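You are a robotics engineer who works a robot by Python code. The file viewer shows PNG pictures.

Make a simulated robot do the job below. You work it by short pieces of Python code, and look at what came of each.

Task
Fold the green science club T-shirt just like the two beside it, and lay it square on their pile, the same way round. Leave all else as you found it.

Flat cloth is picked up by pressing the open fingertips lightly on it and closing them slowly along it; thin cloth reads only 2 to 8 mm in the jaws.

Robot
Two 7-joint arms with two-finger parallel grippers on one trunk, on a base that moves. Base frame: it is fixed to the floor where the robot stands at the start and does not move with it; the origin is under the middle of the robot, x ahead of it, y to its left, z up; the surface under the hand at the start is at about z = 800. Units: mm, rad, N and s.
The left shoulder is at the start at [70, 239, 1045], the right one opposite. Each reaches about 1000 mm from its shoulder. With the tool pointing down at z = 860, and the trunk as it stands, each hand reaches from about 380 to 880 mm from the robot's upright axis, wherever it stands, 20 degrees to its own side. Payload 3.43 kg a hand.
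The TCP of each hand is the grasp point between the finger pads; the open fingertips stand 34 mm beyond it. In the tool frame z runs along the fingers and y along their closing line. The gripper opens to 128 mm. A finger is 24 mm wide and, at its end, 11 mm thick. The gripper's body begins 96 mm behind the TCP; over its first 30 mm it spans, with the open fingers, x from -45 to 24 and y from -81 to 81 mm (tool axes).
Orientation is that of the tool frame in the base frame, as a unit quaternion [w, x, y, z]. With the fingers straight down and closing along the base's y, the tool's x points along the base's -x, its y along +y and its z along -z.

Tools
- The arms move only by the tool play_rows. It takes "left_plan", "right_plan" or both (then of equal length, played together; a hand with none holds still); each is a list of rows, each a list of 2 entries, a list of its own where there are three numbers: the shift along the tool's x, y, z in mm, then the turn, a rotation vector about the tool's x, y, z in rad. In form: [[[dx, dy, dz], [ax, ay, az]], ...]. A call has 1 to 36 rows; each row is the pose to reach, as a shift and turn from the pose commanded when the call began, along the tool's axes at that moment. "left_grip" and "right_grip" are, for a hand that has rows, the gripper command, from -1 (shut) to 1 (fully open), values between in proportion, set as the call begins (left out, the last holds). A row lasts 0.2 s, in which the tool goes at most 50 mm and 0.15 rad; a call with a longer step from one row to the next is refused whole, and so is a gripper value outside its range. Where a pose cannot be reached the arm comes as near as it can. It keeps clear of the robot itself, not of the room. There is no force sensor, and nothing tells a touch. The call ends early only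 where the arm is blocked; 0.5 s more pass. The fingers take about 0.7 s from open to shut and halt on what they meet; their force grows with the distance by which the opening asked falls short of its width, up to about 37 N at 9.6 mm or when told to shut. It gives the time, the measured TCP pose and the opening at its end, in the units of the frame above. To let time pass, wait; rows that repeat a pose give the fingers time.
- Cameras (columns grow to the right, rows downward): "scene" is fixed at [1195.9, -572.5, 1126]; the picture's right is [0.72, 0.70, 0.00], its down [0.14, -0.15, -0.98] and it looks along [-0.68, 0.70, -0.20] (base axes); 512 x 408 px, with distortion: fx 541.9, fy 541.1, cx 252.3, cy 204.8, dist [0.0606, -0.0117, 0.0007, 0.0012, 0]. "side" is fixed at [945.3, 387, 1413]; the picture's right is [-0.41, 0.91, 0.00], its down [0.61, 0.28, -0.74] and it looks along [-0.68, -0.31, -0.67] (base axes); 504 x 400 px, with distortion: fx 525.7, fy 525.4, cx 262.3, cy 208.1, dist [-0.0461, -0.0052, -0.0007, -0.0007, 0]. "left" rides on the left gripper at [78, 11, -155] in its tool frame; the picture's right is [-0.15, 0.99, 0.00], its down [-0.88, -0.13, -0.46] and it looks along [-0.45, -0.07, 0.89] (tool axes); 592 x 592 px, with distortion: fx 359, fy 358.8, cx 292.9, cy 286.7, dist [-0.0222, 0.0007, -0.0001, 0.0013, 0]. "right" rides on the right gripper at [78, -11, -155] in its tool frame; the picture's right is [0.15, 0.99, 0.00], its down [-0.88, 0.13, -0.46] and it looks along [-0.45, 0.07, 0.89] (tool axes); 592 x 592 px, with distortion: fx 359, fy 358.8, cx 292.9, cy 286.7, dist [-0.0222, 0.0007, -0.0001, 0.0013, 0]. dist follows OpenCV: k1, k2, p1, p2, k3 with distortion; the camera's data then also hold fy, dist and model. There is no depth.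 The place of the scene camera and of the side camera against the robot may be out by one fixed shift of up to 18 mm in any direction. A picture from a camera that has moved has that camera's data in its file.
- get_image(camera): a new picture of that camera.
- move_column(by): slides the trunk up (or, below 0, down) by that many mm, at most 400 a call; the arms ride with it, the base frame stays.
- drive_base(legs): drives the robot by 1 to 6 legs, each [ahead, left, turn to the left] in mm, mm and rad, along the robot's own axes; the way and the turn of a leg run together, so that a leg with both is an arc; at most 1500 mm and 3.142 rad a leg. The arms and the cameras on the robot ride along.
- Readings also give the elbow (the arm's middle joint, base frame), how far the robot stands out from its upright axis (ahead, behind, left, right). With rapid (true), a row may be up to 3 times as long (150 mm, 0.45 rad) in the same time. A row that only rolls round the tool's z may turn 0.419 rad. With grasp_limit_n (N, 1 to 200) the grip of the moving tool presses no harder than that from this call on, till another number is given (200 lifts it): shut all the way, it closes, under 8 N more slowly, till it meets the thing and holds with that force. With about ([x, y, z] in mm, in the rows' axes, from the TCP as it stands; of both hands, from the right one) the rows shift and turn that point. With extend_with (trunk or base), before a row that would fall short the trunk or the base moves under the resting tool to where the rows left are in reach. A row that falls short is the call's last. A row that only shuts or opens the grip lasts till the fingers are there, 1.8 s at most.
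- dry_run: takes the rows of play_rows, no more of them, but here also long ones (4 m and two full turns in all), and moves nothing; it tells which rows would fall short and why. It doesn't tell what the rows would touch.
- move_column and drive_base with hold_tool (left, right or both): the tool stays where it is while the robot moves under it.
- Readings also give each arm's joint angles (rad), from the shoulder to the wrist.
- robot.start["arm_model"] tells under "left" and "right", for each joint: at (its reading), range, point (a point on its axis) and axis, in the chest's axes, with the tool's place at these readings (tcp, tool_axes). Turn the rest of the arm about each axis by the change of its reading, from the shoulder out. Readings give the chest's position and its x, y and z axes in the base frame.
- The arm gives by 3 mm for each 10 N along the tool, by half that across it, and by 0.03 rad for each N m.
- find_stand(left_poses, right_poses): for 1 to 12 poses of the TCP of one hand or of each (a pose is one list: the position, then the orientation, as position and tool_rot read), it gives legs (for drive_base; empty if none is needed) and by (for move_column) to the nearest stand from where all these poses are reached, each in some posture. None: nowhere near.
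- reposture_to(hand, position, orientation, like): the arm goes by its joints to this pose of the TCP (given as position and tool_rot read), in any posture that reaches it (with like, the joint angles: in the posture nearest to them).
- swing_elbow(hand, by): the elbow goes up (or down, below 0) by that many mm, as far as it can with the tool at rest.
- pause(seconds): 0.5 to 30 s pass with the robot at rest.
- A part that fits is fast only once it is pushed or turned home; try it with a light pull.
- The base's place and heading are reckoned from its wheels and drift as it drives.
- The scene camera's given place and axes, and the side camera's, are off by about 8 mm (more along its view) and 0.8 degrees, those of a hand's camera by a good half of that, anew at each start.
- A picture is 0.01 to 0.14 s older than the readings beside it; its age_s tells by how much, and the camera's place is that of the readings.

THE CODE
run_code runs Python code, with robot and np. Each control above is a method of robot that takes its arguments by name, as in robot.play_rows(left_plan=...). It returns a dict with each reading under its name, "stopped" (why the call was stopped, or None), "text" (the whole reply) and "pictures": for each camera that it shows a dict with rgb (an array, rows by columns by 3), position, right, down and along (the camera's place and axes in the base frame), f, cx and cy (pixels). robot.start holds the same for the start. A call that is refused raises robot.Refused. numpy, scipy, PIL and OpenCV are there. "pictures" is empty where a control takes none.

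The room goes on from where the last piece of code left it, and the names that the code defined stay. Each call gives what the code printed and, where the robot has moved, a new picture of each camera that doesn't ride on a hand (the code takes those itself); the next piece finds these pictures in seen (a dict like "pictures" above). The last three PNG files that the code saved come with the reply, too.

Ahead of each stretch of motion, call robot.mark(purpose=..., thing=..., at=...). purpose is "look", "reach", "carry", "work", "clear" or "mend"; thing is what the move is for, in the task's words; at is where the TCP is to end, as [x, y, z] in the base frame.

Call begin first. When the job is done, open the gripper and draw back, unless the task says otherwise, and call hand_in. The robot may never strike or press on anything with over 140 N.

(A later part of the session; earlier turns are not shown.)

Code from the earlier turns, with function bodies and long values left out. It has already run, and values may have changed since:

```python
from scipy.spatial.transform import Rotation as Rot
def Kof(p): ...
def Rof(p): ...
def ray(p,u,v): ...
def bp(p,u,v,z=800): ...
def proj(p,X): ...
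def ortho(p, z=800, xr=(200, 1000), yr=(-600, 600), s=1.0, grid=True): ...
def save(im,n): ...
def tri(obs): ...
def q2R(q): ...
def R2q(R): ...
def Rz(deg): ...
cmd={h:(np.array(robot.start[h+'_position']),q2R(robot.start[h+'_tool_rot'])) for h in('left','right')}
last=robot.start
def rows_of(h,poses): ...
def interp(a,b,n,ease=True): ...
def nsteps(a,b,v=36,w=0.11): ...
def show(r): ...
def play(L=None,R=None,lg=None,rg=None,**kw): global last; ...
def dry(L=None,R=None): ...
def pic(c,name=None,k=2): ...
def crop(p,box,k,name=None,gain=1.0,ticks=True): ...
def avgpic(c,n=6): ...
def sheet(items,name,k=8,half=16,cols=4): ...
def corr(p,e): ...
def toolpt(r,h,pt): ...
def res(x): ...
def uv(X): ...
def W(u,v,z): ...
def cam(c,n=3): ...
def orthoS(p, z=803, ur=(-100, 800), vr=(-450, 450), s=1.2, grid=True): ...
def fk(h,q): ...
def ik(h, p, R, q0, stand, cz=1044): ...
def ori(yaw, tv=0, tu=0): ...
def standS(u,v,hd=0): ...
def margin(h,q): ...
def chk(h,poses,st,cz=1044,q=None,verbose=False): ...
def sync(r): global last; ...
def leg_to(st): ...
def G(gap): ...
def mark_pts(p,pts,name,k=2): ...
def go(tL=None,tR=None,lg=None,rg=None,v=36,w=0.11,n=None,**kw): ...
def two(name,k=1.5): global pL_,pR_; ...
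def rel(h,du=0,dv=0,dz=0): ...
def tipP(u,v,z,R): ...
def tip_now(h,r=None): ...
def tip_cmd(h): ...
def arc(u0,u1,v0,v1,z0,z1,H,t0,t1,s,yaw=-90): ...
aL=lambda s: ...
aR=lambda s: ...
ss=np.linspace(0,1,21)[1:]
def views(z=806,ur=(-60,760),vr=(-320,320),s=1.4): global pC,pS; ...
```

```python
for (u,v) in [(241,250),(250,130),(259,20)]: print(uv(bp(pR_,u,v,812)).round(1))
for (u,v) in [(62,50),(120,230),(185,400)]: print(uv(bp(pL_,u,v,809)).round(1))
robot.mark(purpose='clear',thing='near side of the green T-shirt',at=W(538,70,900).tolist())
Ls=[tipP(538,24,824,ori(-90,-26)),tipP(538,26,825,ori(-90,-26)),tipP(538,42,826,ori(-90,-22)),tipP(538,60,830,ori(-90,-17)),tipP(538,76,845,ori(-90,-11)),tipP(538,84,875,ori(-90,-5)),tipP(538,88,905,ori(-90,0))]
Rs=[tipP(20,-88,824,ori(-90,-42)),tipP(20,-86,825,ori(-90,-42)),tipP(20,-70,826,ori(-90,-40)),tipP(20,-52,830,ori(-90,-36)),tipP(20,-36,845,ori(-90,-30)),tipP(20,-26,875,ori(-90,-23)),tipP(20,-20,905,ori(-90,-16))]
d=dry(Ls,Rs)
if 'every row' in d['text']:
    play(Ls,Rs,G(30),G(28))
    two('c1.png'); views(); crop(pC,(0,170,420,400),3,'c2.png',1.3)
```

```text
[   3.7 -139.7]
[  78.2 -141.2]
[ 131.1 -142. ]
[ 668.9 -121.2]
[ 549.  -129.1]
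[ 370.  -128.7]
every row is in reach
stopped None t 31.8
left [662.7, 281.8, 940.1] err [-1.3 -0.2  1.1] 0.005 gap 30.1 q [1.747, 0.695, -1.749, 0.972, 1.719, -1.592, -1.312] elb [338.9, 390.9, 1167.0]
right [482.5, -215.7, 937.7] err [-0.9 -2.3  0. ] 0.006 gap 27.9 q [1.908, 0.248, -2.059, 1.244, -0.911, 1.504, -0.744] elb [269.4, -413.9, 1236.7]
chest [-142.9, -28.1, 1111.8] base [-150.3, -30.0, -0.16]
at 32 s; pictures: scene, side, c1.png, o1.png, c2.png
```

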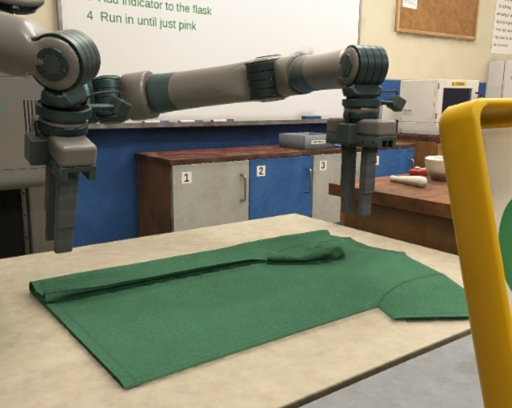

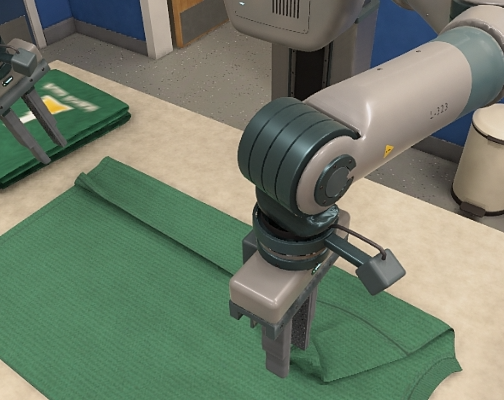

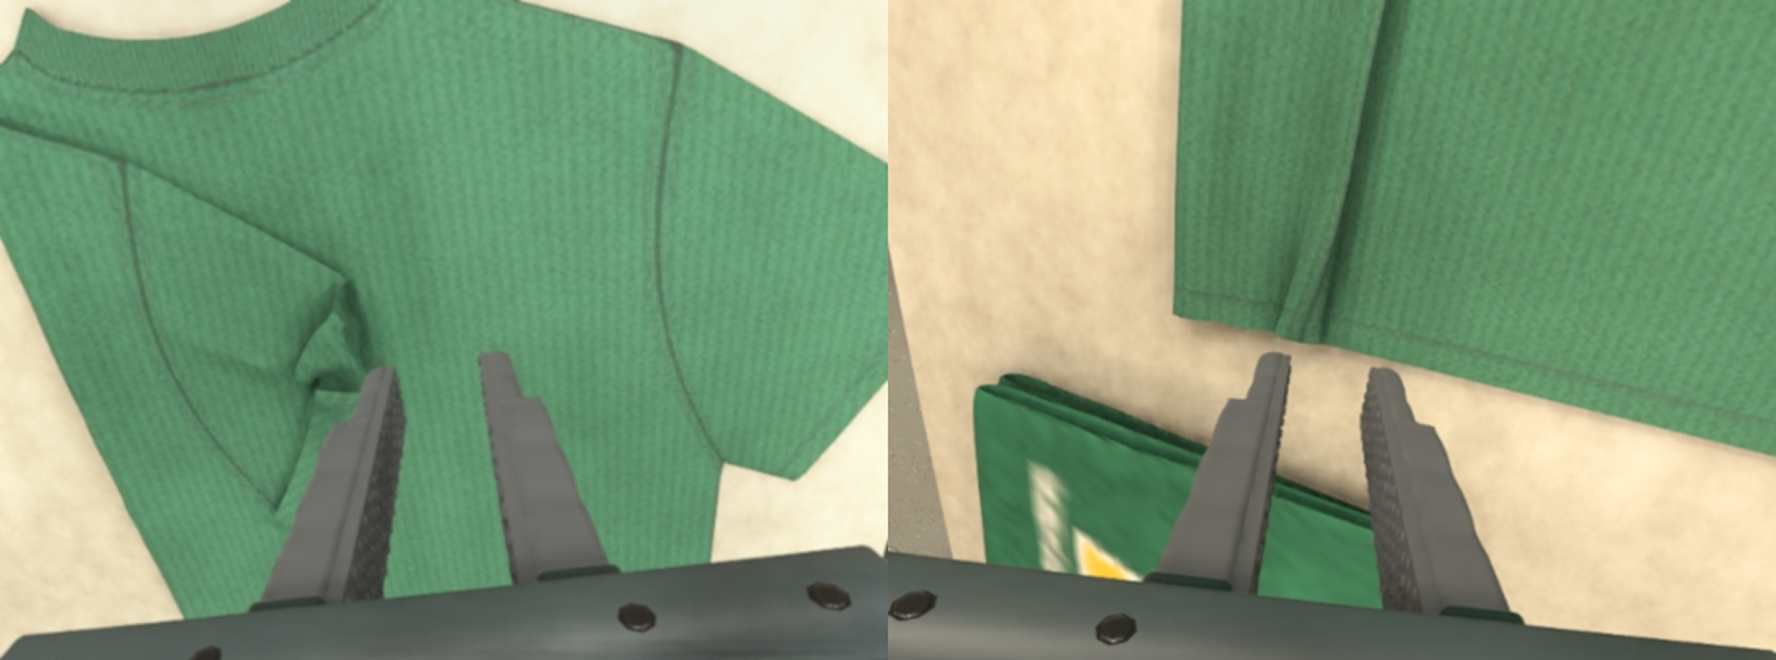

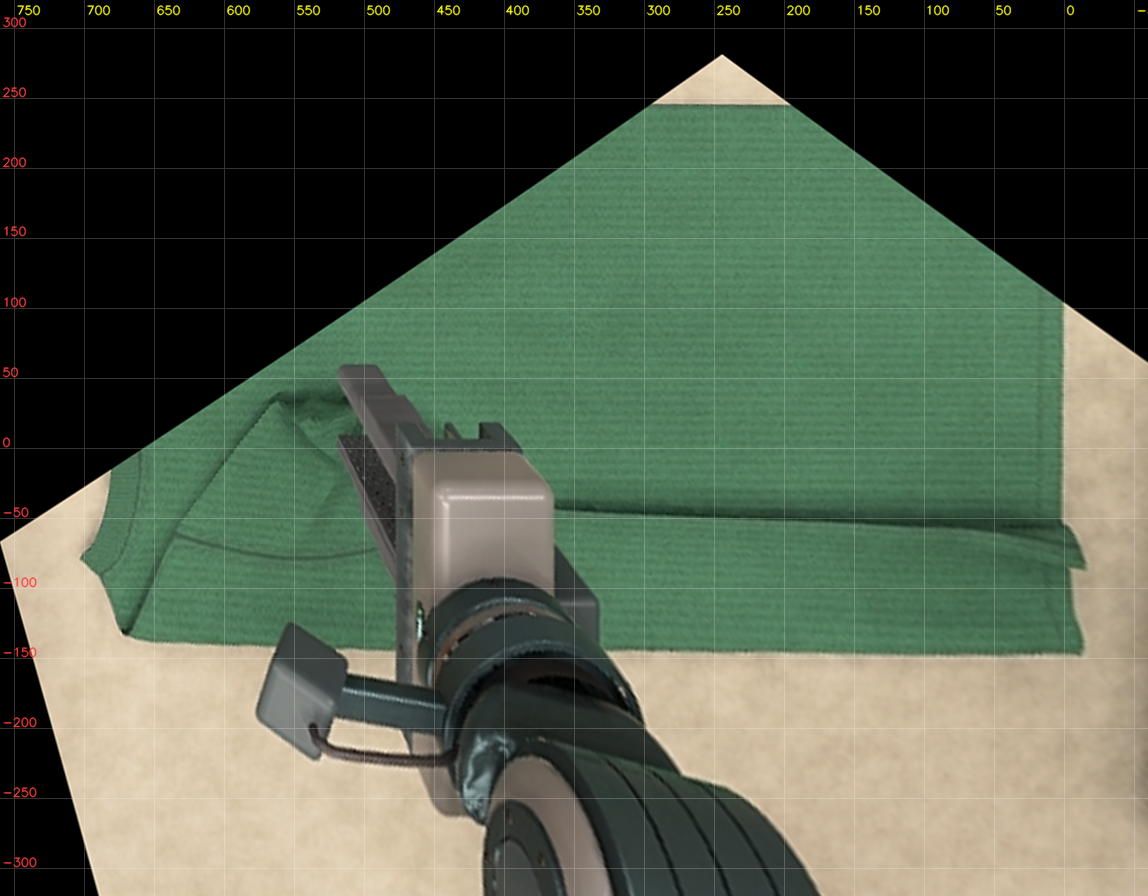

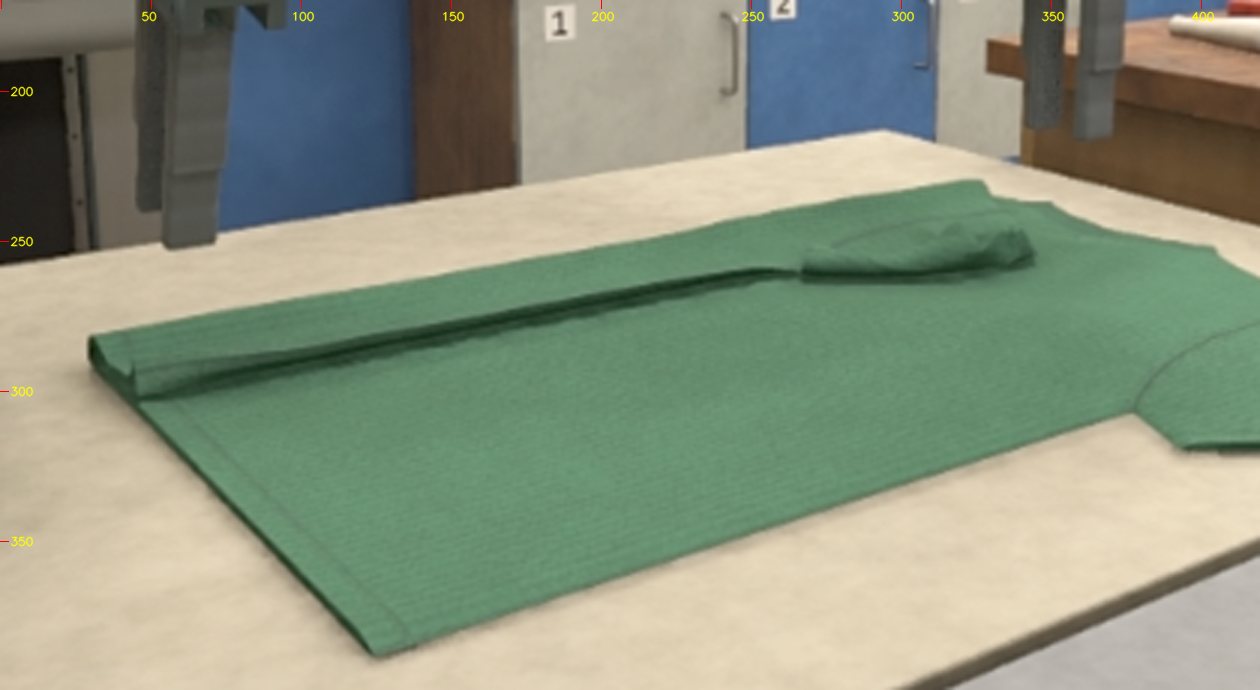

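```python
pL_=cam('left',5)
crop(pL_,(110,140,310,380),5,'c1.png',1.3)
crop(pC,(250,225,370,280),9,'c2.png',1.3)
save(np.hstack([orthoS(pL_,809,(340,720),(-180,400),1.6),orthoS(pR_,809,(-60,200),(-180,400),1.6)]),'o1.png')
```

```text
at 32 s; pictures: c1.png, c2.png, o1.png
```

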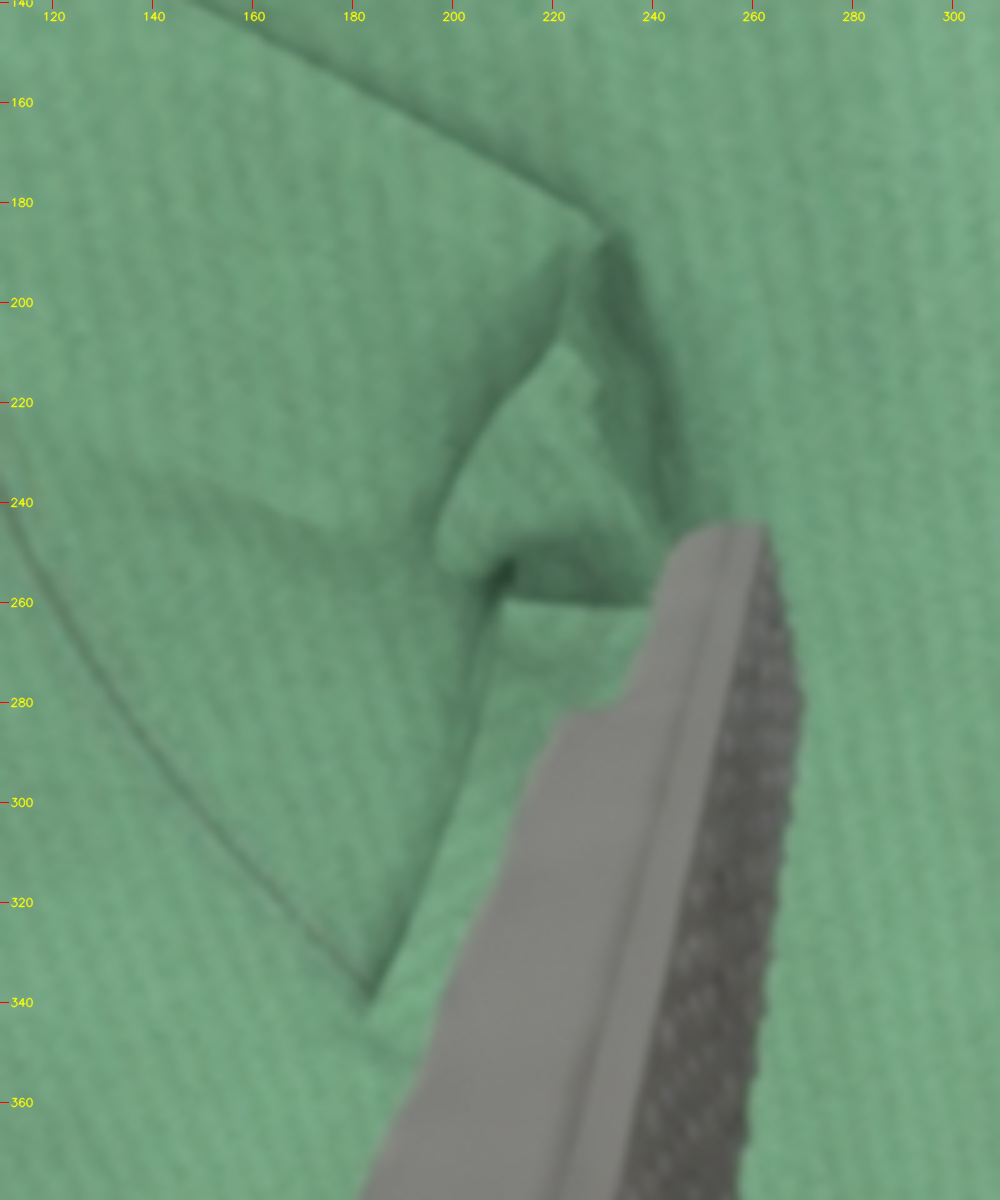

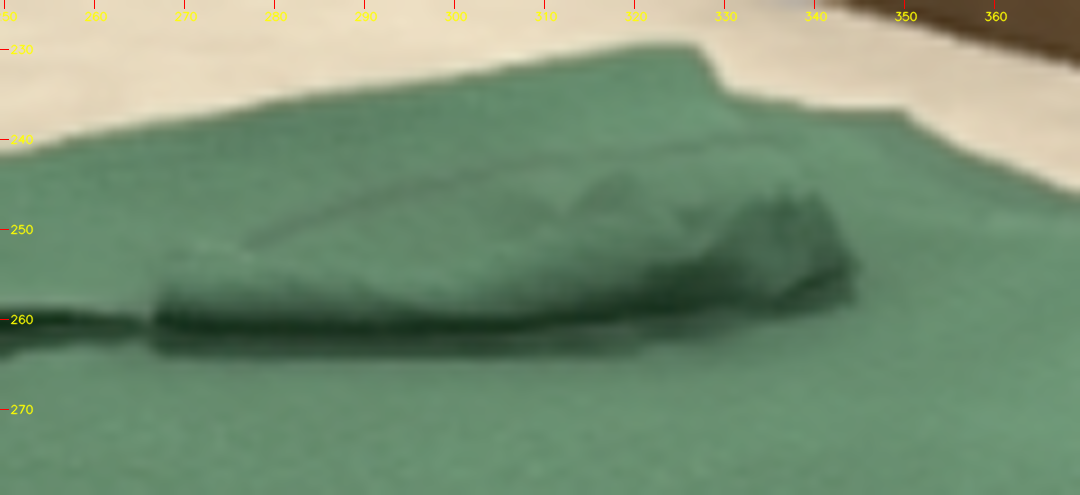

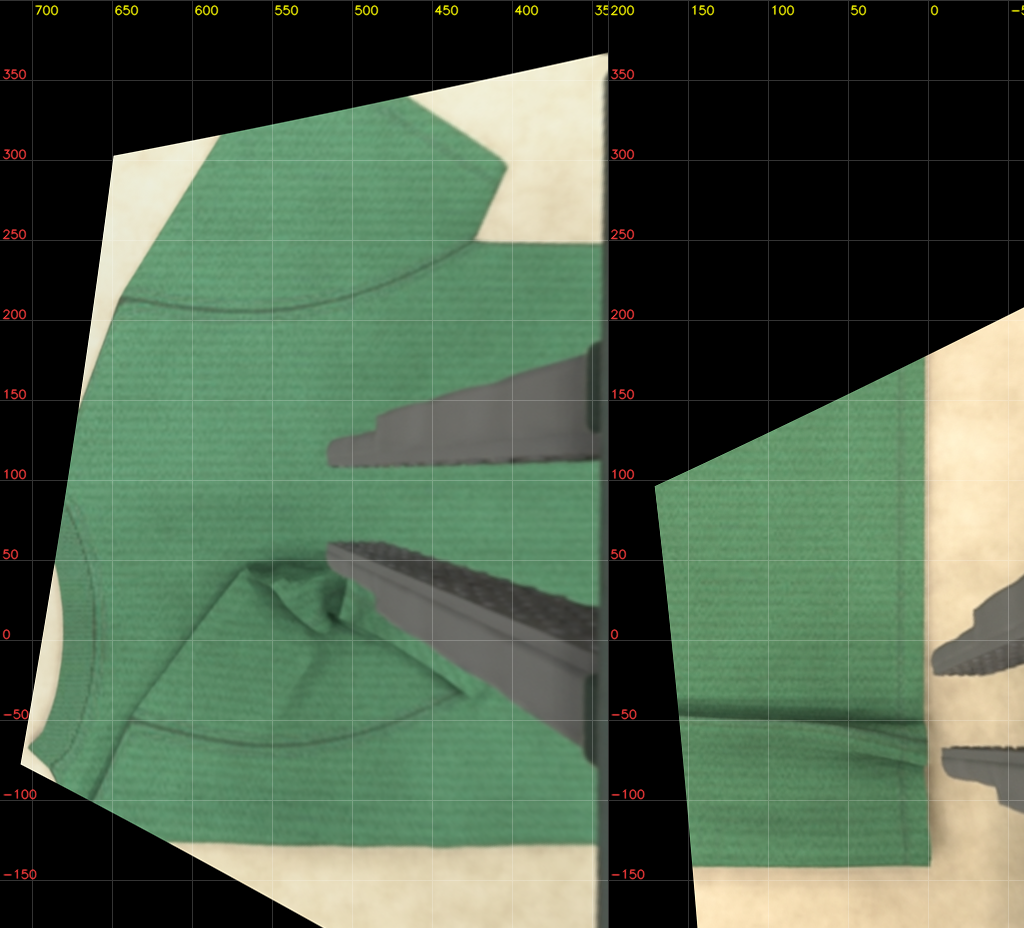

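```python
def spline(h,wps,n,start=None):
    # smooth path through tip waypoints (u,v,z,R), evenly spaced with gentle ends
    from scipy.interpolate import PchipInterpolator
    from scipy.spatial.transform import Slerp
    c=start or cmd[h]; X=c[0]+c[1].apply([0,0,34])
    pts=np.array([np.r_[uv(X),X[2]]]+[w[:3] for w in wps],float); Rs=Rot.concatenate([c[1]]+[w[3] for w in wps])
    seg=np.maximum(np.linalg.norm(np.diff(pts,axis=0),axis=1),330*(Rs[:-1].inv()*Rs[1:]).magnitude())+1e-3
    t=np.r_[0,np.cumsum(seg)]; t/=t[-1]
    f=PchipInterpolator(t,pts); sl=Slerp(t,Rs)
    s=np.arange(1,n+1)/n; s=np.clip(0.6*s+0.4*(0.5-0.5*np.cos(np.pi*s)),0,1)
    return [tipP(*f(x),sl(x)) for x in s]
robot.mark(purpose='mend',thing='curled sleeve end and hem corner of the green T-shirt',at=W(526,105,846).tolist())
Ls=spline('left',[(524,10,870,ori(-90)),(522,-28,835,ori(-90)),(522,-24,813,ori(-90))],7)+[tipP(522,v,810,ori(-90)) for v in (-10,8,26,44)]
Rs=spline('right',[(18,-70,870,ori(-90,-8)),(18,-102,840,ori(-90)),(18,-100,821,ori(-90))],7)+[tipP(18,v,z,ori(-90)) for v,z in ((-90,816),(-78,814),(-66,813),(-54,812))]
play(Ls,Rs,G(2),G(2))
two('c1.png'); views(); crop(pC,(0,170,420,400),3,'c2.png',1.3)
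```

```text
stopped None t 35.0
left [616.9, 273.6, 845.7] err [-1.1  0.3  1.7] 0.002 gap 0.1 q [1.651, 0.812, -1.799, 1.262, 1.674, -1.421, -1.143] elb [315.8, 434.3, 1131.3]
right [438.5, -210.9, 844.9] err [-1.8 -2.5 -1.1] 0.005 gap 0.0 q [1.934, 0.332, -2.192, 1.714, -1.264, 1.054, -0.374] elb [257.0, -450.8, 1240.7]
chest [-143.4, -28.1, 1112.0] base [-150.3, -30.0, -0.16]
at 35 s; pictures: scene, side, c1.png, o1.png, c2.png
```

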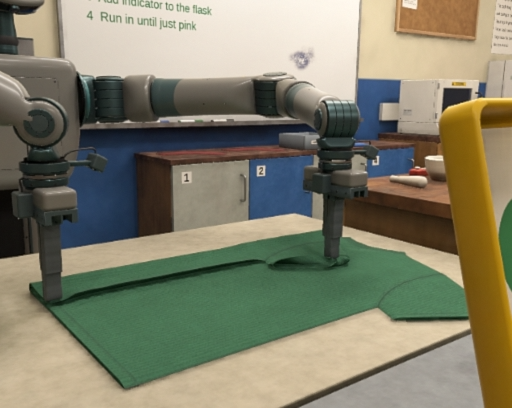

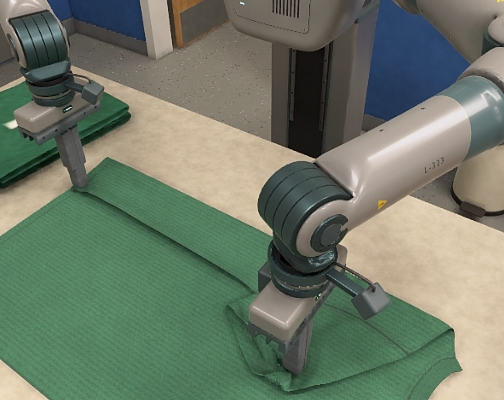

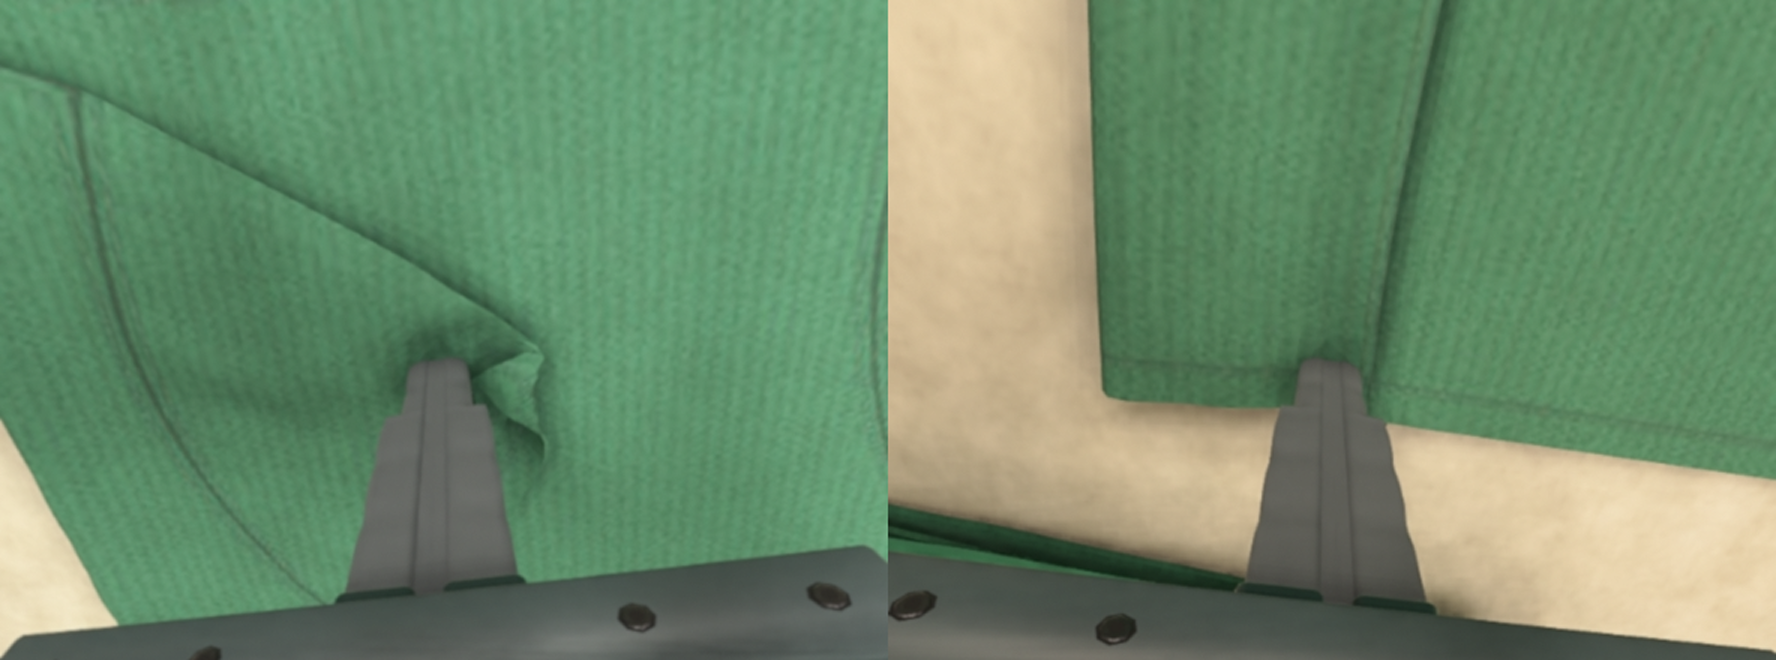

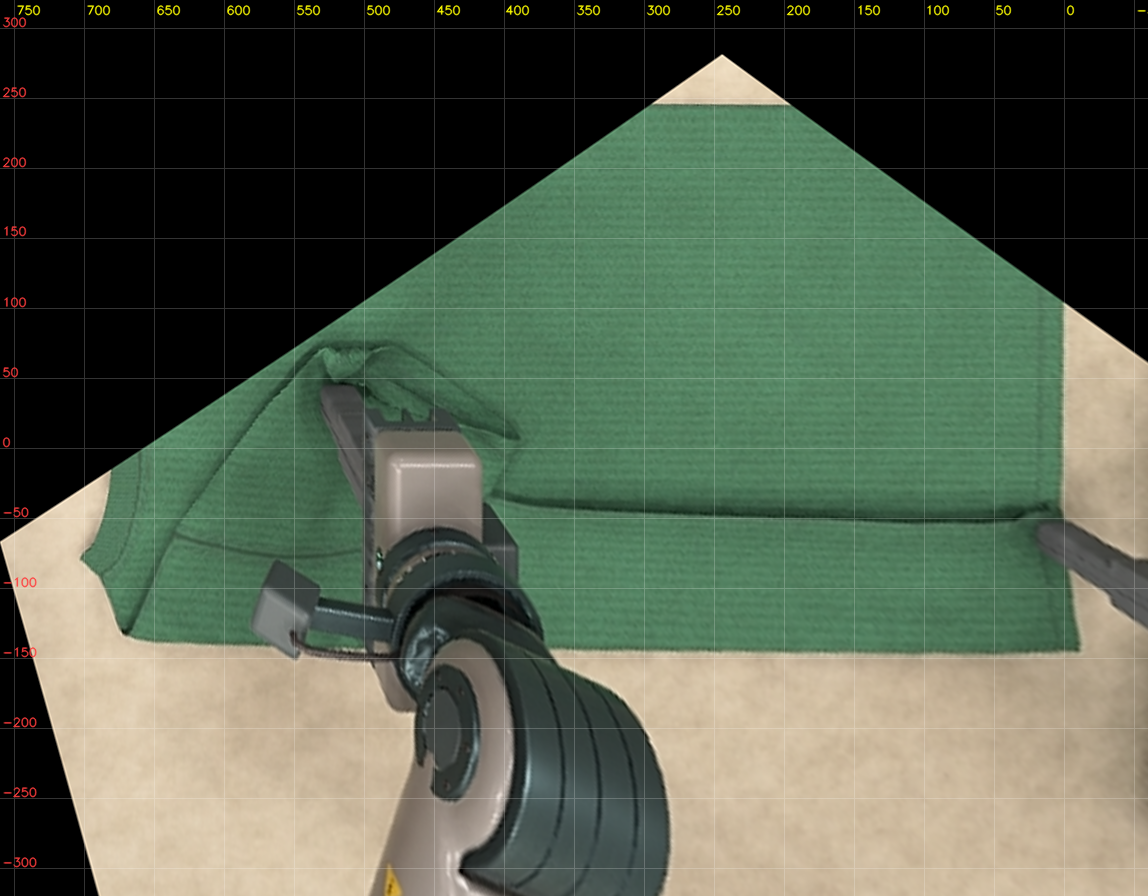

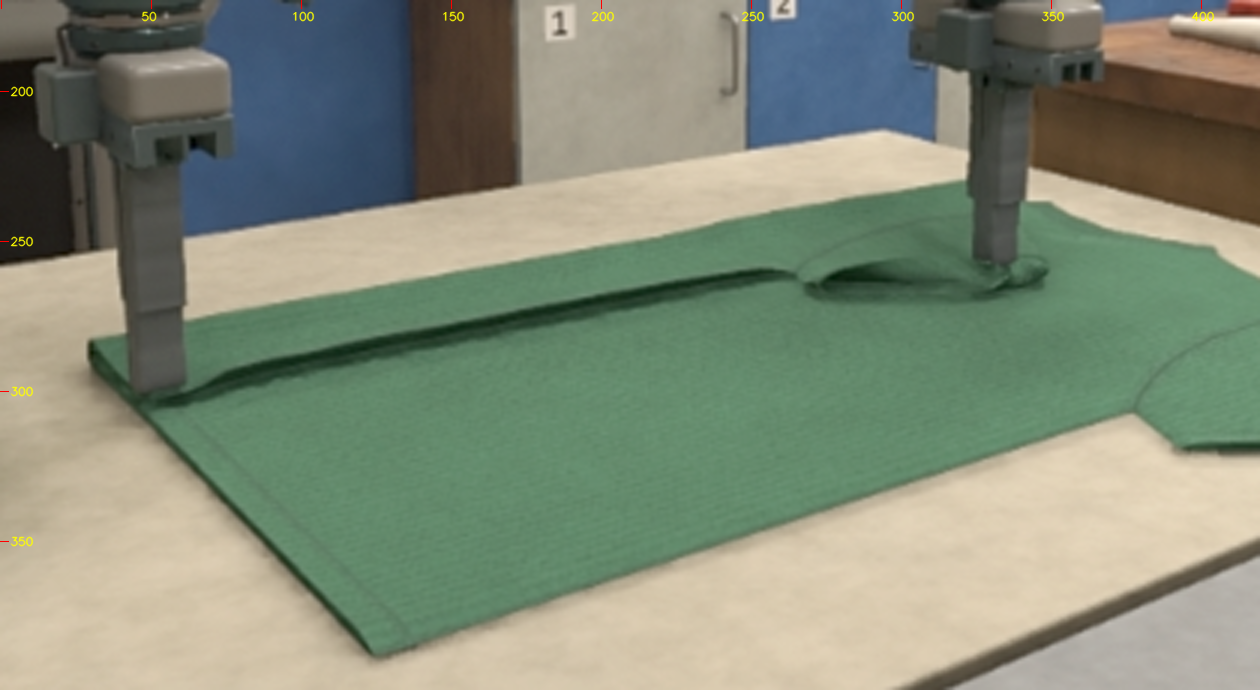

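```python
Ls=[tipP(u,v,z,ori(-90)) for u,v,z in ((524,58,809),(526,74,808),(528,90,807),(530,104,808),(532,116,825),(534,122,860),(536,124,895))]
Rs=[tipP(18,v,z,ori(-90)) for v,z in ((-46,811),(-38,810),(-30,810),(-22,812),(-10,830),(0,862),(5,895))]
play(Ls,Rs)
two('c1.png'); views(); crop(pC,(0,170,420,400),3,'c2.png',1.3)
Lp=[tipP(538,327,880,ori(-90)),tipP(538,327,802,ori(-90)),tipP(538,136,950,ori(-90,5)),tipP(538,-26,822,ori(-90,10)),tipP(538,-85,815,ori(-90,0))]
Rp=[tipP(20,215,802,ori(-90)),tipP(20,136,860,ori(-90,10)),tipP(20,84,818,ori(-90,20))]
Lh=[tipP(645,105,805,ori(0)),tipP(350,105,1080,ori(0,15,15)),tipP(40,105,830,ori(0,0,15))]
Rh=[tipP(645,-110,805,ori(0)),tipP(350,-110,1080,ori(0,15,15)),tipP(40,-110,830,ori(0,0,15))]
for cz in (1080,1114):
 for ub,vb,hd in [(283,-520,-9),(250,-520,-12),(283,-510,-5),(283,-530,-14)]:
    st=standS(ub,vb,hd); print(cz,ub,vb,hd,chk('left',Lp,st,cz),chk('right',Rp,st,cz),'\n      half',chk('left',Lh,st,cz),chk('right',Rh,st,cz))
```

```text
stopped None t 37.9
left [694.7, 274.2, 932.1] err [-4.5 -0.1  3.1] 0.002 gap 0.1 q [1.712, 0.578, -1.745, 0.731, 1.721, -1.588, -1.435] elb [357.4, 344.1, 1158.0]
right [498.2, -217.3, 927.7] err [-0.3  0.6 -1.3] 0.005 gap 0.0 q [1.981, 0.302, -2.105, 1.471, -1.122, 1.239, -0.579] elb [254.4, -434.9, 1262.2]
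chest [-143.0, -28.3, 1111.7] base [-150.3, -30.0, -0.16]
1080 283 -520 -9 [(0, 0.4, 6), (0, 0.51, 6), (0, 0.36, 6), (0, 0.11, 4), (0, 0.07, 4)] [(0, 0.47, 3), (0, 0.45, 3), (0, 0.43, 3)] 
      half [(0, 0.53, 6), (0, 0.18, 6), (0, 0.02, 2)] [(115, 0.02, 2), (0, 0.41, 6), (0, 0.23, 4)]
1080 250 -520 -12 [(0, 0.4, 6), (0, 0.51, 6), (0, 0.33, 6), (0, 0.09, 4), (0, 0.05, 4)] [(0, 0.49, 3), (0, 0.48, 3), (0, 0.45, 3)] 
      half [(0, 0.51, 6), (0, 0.15, 6), (0, 0.23, 2)] [(159, 0.02, 2), (0, 0.38, 2), (0, 0.26, 4)]
1080 283 -510 -5 [(0, 0.39, 6), (0, 0.5, 6), (0, 0.39, 6), (0, 0.12, 4), (0, 0.09, 4)] [(0, 0.44, 3), (0, 0.42, 3), (0, 0.4, 3)] 
      half [(0, 0.55, 6), (0, 0.21, 6), (17, 0.02, 2)] [(91, 0.02, 2), (0, 0.39, 6), (0, 0.15, 4)]
1080 283 -530 -14 [(0, 0.4, 6), (0, 0.51, 6), (0, 0.33, 6), (0, 0.08, 4), (0, 0.04, 4)] [(0, 0.45, 2), (0, 0.49, 3), (0, 0.45, 3)] 
      half [(0, 0.51, 6), (0, 0.14, 6), (0, 0.17, 2)] [(144, 0.02, 2), (0, 0.43, 2), (0, 0.33, 4)]
1114 283 -520 -9 [(0, 0.45, 6), (0, 0.55, 6), (0, 0.41, 6), (0, 0.11, 4), (0, 0.07, 4)] [(0, 0.46, 3), (0, 0.43, 3), (0, 0.42, 3)] 
      half [(0, 0.59, 6), (0, 0.21, 6), (0, 0.02, 2)] [(114, 0.02, 2), (0, 0.37, 6), (0, 0.24, 4)]
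1114 250 -520 -12 [(0, 0.45, 6), (0, 0.56, 6), (0, 0.38, 6), (0, 0.09, 4), (0, 0.06, 4)] [(0, 0.48, 3), (0, 0.45, 3), (0, 0.43, 3)] 
      half [(0, 0.58, 6), (0, 0.19, 6), (0, 0.23, 2)] [(158, 0.02, 2), (0, 0.36, 2), (0, 0.26, 4)]
1114 283 -510 -5 [(0, 0.44, 6), (0, 0.54, 4), (0, 0.43, 6), (0, 0.13, 4), (0, 0.09, 4)] [(0, 0.43, 3), (0, 0.4, 3), (0, 0.39, 3)] 
      half [(0, 0.6, 6), (0, 0.24, 6), (18, 0.02, 2)] [(91, 0.02, 2), (0, 0.35, 6), (0, 0.16, 4)]
1114 283 -530 -14 [(0, 0.45, 6), (0, 0.56, 6), (0, 0.38, 6), (0, 0.08, 4), (0, 0.05, 4)] [(0, 0.45, 2), (0, 0.46, 3), (0, 0.44, 3)] 
      half [(0, 0.58, 6), (0, 0.18, 6), (0, 0.16, 2)] [(143, 0.02, 2), (0, 0.39, 6), (0, 0.33, 4)]
at 38 s; pictures: scene, side, c1.png, o1.png, c2.png
```

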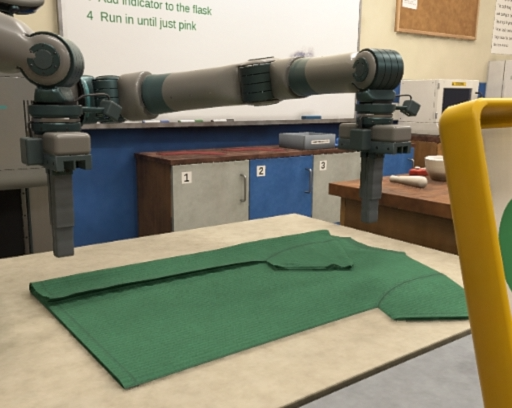

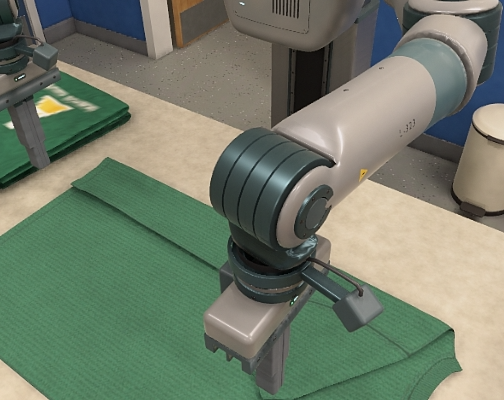

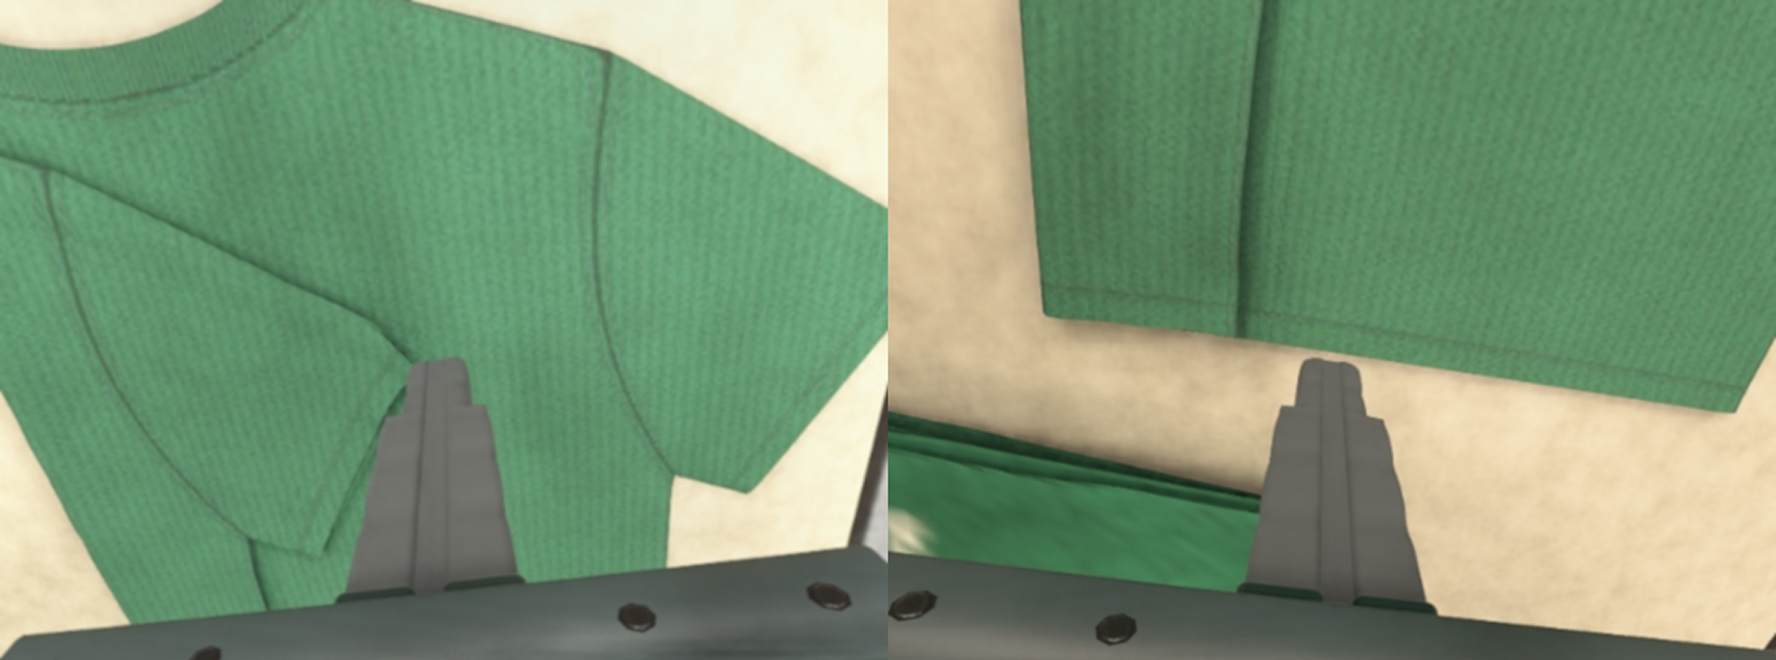

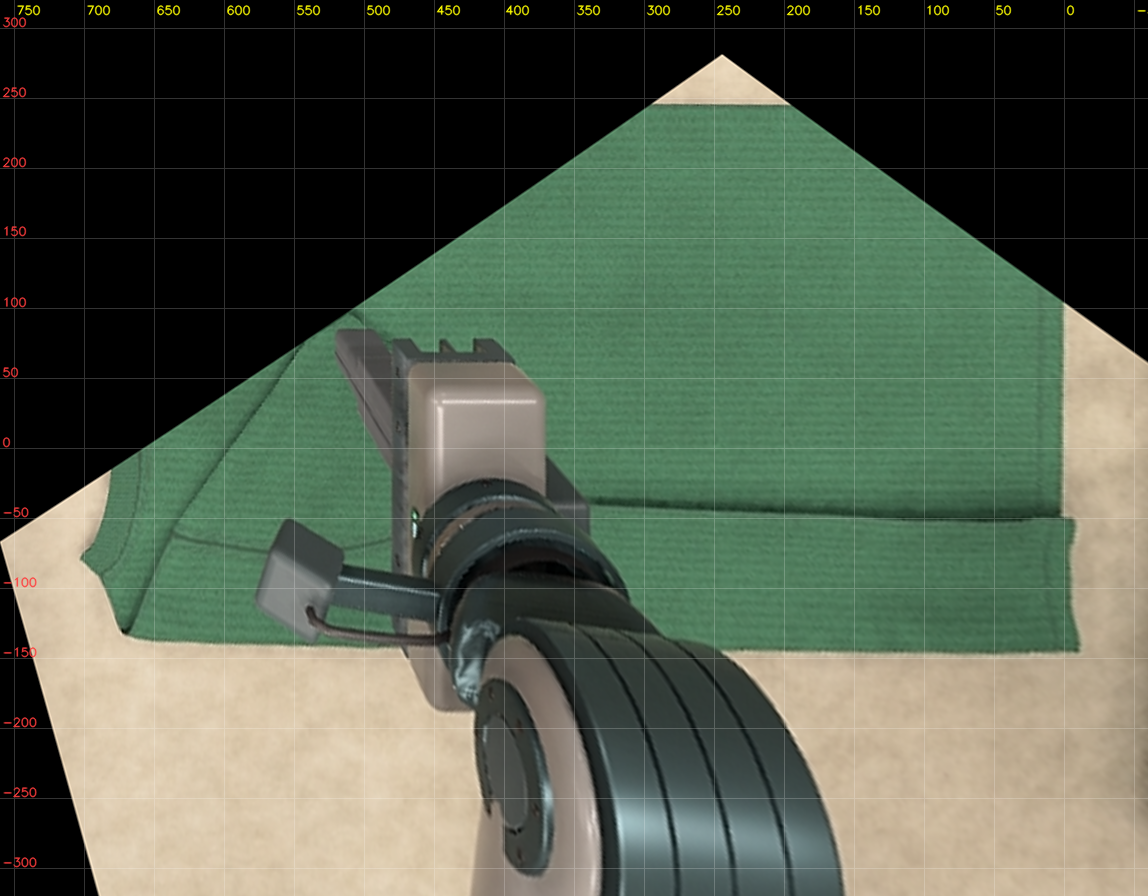

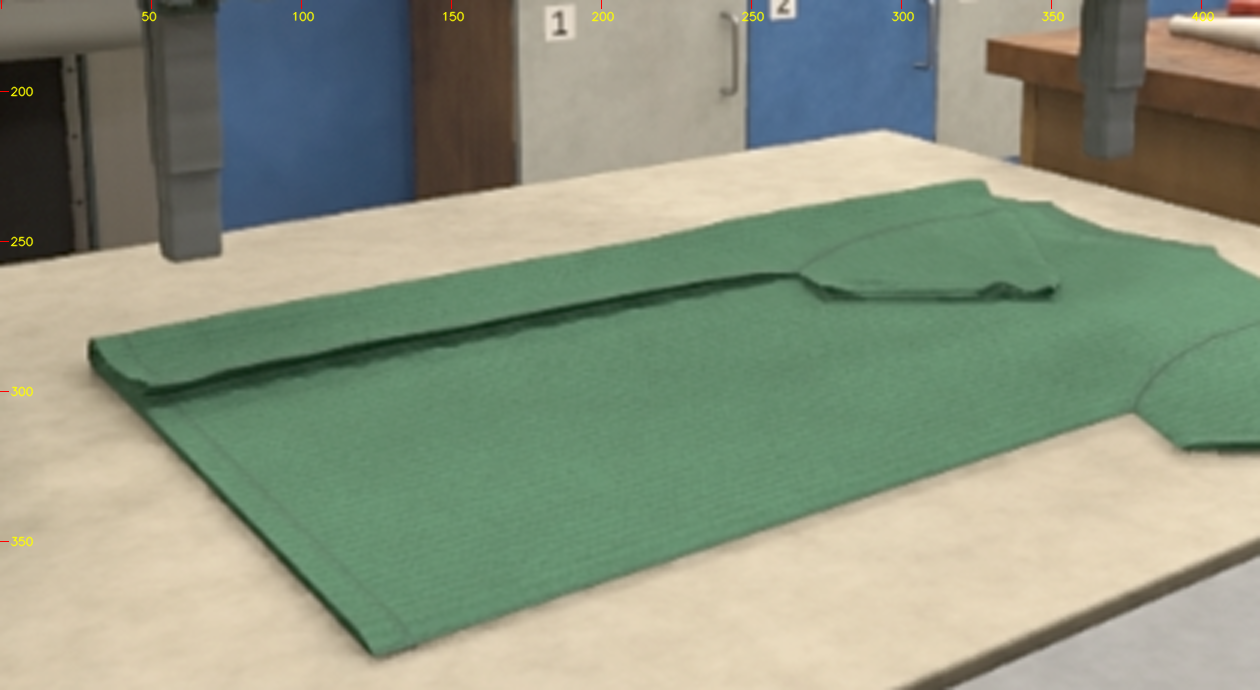

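```python
def drive(st,**kw):
    # keep the commanded poses, carried along with the base
    global last
    b0=last['robot x, y, heading']; r=robot.drive_base(legs=[leg_to(st)],**kw); b1=r['robot x, y, heading']; last=r
    if not kw:
        dR=Rz(np.degrees(b1[2]-b0[2]))
        for h in cmd: cmd[h]=(dR.apply(cmd[h][0]-[b0[0],b0[1],0])+[b1[0],b1[1],0],dR*cmd[h][1])
    show(r)
    if r['stopped']: print(r['text'])
    return r
robot.mark(purpose='reach',thing='far sleeve and hem corner of the green T-shirt',at=W(538,327,836).tolist())
drive(standS(283,-518,-8))
tL=tipP(538,327,865,ori(-90)); tR=tipP(20,214,865,ori(-90))
d=dry([tL],[tR])
if 'every row' in d['text']:
    go(tL,tR,G(40),G(40))
    two('c1.png')
    save(np.hstack([orthoS(pL_,803,(400,700),(100,420),2),orthoS(pR_,803,(-130,170),(100,420),2)]),'o1.png')
    crop(pR_,(0,300,300,400),5,'c2.png',1.4)
```

```text
stopped None t 40.3
left [902.2, 314.6, 932.6] err [-8.7 -4.1  3.6] 0.008 gap 0.1 q [1.712, 0.579, -1.745, 0.731, 1.721, -1.588, -1.435] elb [577.3, 427.7, 1162.3]
right [639.8, -146.9, 927.6] err [-7.8 -3.9 -1.4] 0.005 gap 0.0 q [1.981, 0.302, -2.105, 1.471, -1.122, 1.239, -0.578] elb [369.1, -331.5, 1262.8]
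chest [29.5, 127.4, 1112.2] base [28.9, 128.0, -0.291]
every row is in reach
stopped None t 41.7
left [890.0, 241.1, 901.4] err [-9.9 -2.5  2.4] 0.005 gap 40.0 q [1.662, 0.504, -1.716, 0.792, 1.696, -1.552, -1.164] elb [584.9, 393.8, 1143.2]
right [698.2, -253.6, 898.6] err [-6.9 -4.1 -0.4] 0.006 gap 40.1 q [1.843, 0.337, -2.082, 1.129, -1.152, 1.323, -1.026] elb [377.0, -347.8, 1207.4]
chest [29.9, 127.0, 1112.2] base [28.9, 128.0, -0.291]
at 42 s; pictures: scene, side, c1.png, o1.png, c2.png
```

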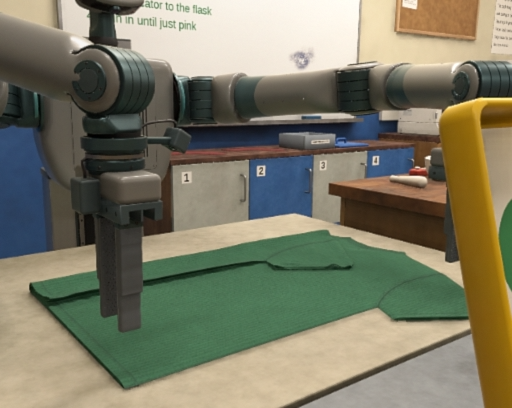

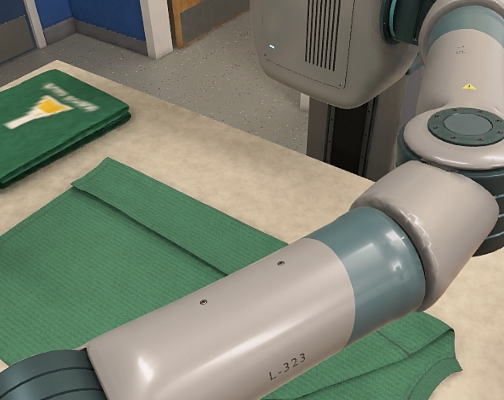

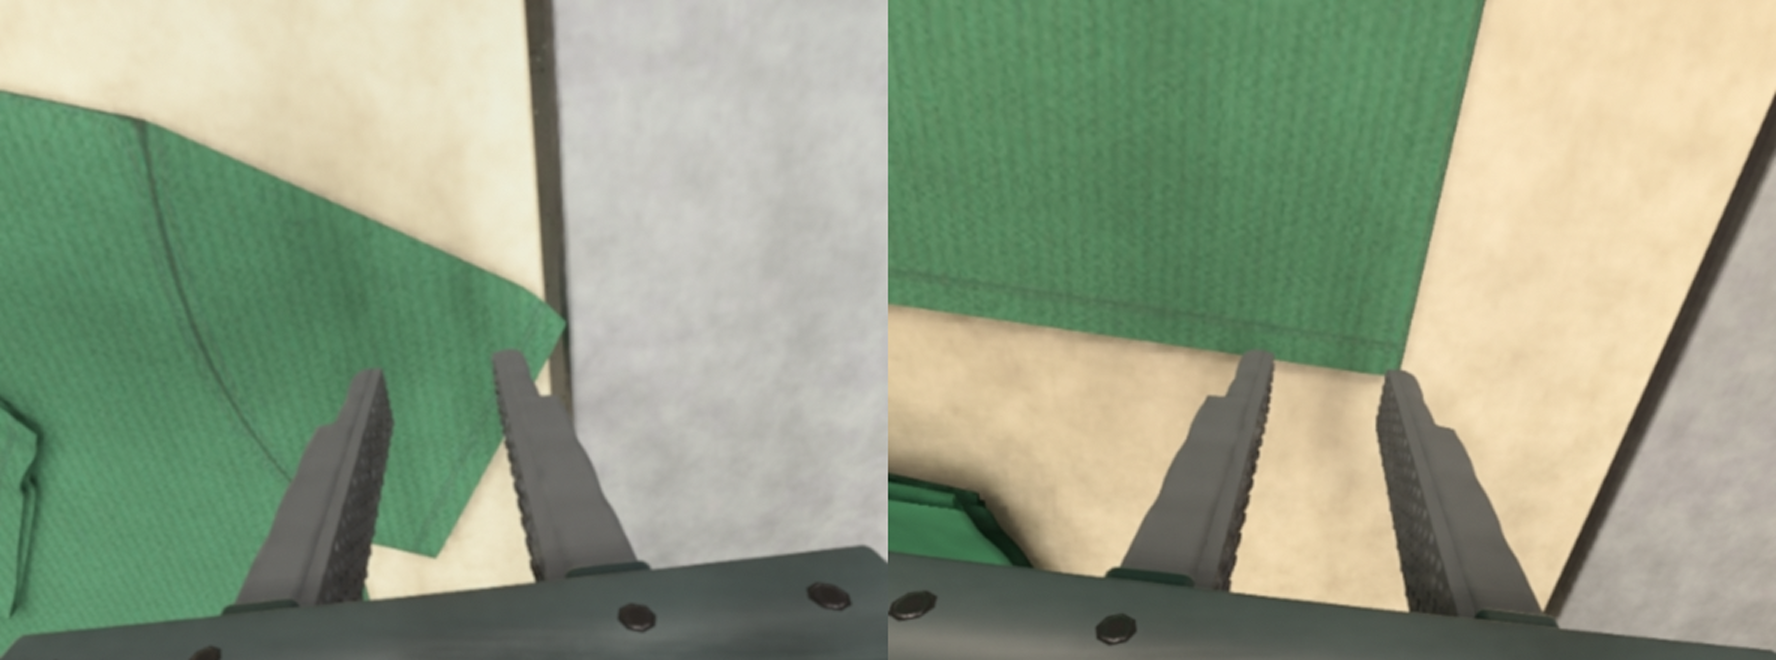

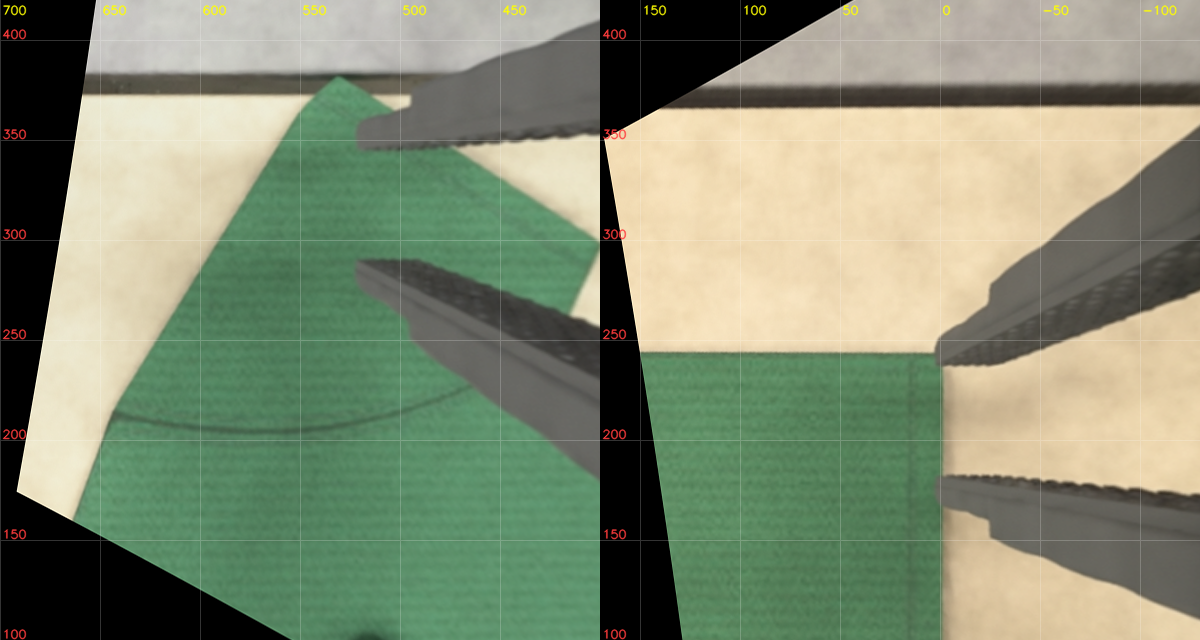

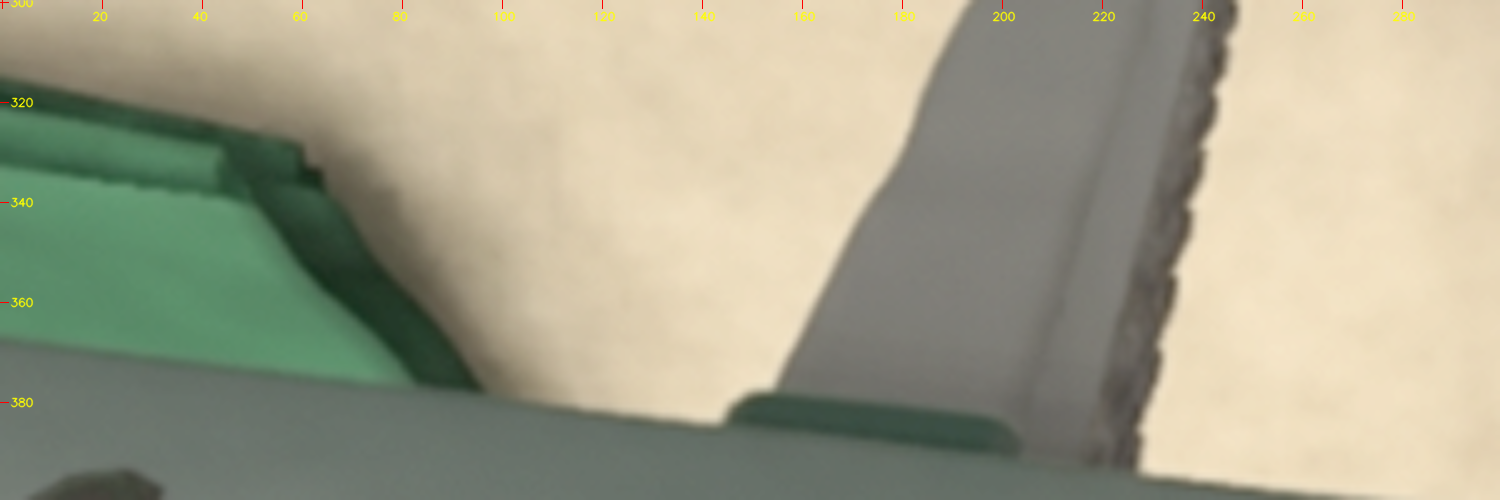

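```python
cmd['left']=(cmd['left'][0]+[-8.5,-3.3,1.5],cmd['left'][1]); cmd['right']=(cmd['right'][0]+[-7.3,-4,-0.7],cmd['right'][1])
Ls=spline('left',[(535,331,830,ori(-90)),(535,331,799,ori(-90))],5)
Rs=spline('right',[(20,212,830,ori(-90)),(20,212,799,ori(-90))],5)
play(Ls,Rs)
two('c1.png'); print(tip_now('left'),tip_now('right'))
```

```text
stopped None t 43.2
left [902.0, 239.6, 836.5] err [-1.4 -0.4  3.5] 0.005 gap 39.7 q [1.573, 0.449, -1.745, 0.663, 1.71, -1.461, -1.239] elb [588.9, 372.0, 1108.4]
right [702.0, -250.5, 835.4] err [-1.1 -1.3  2.4] 0.01 gap 40.1 q [1.759, 0.307, -2.115, 1.098, -1.176, 1.237, -1.025] elb [385.9, -337.4, 1175.8]
chest [28.9, 125.8, 1113.3] base [28.9, 128.0, -0.291]
[534.3 329.7 802.5] [ 18.2 211.  801.4]
at 44 s; pictures: scene, side, c1.png
```

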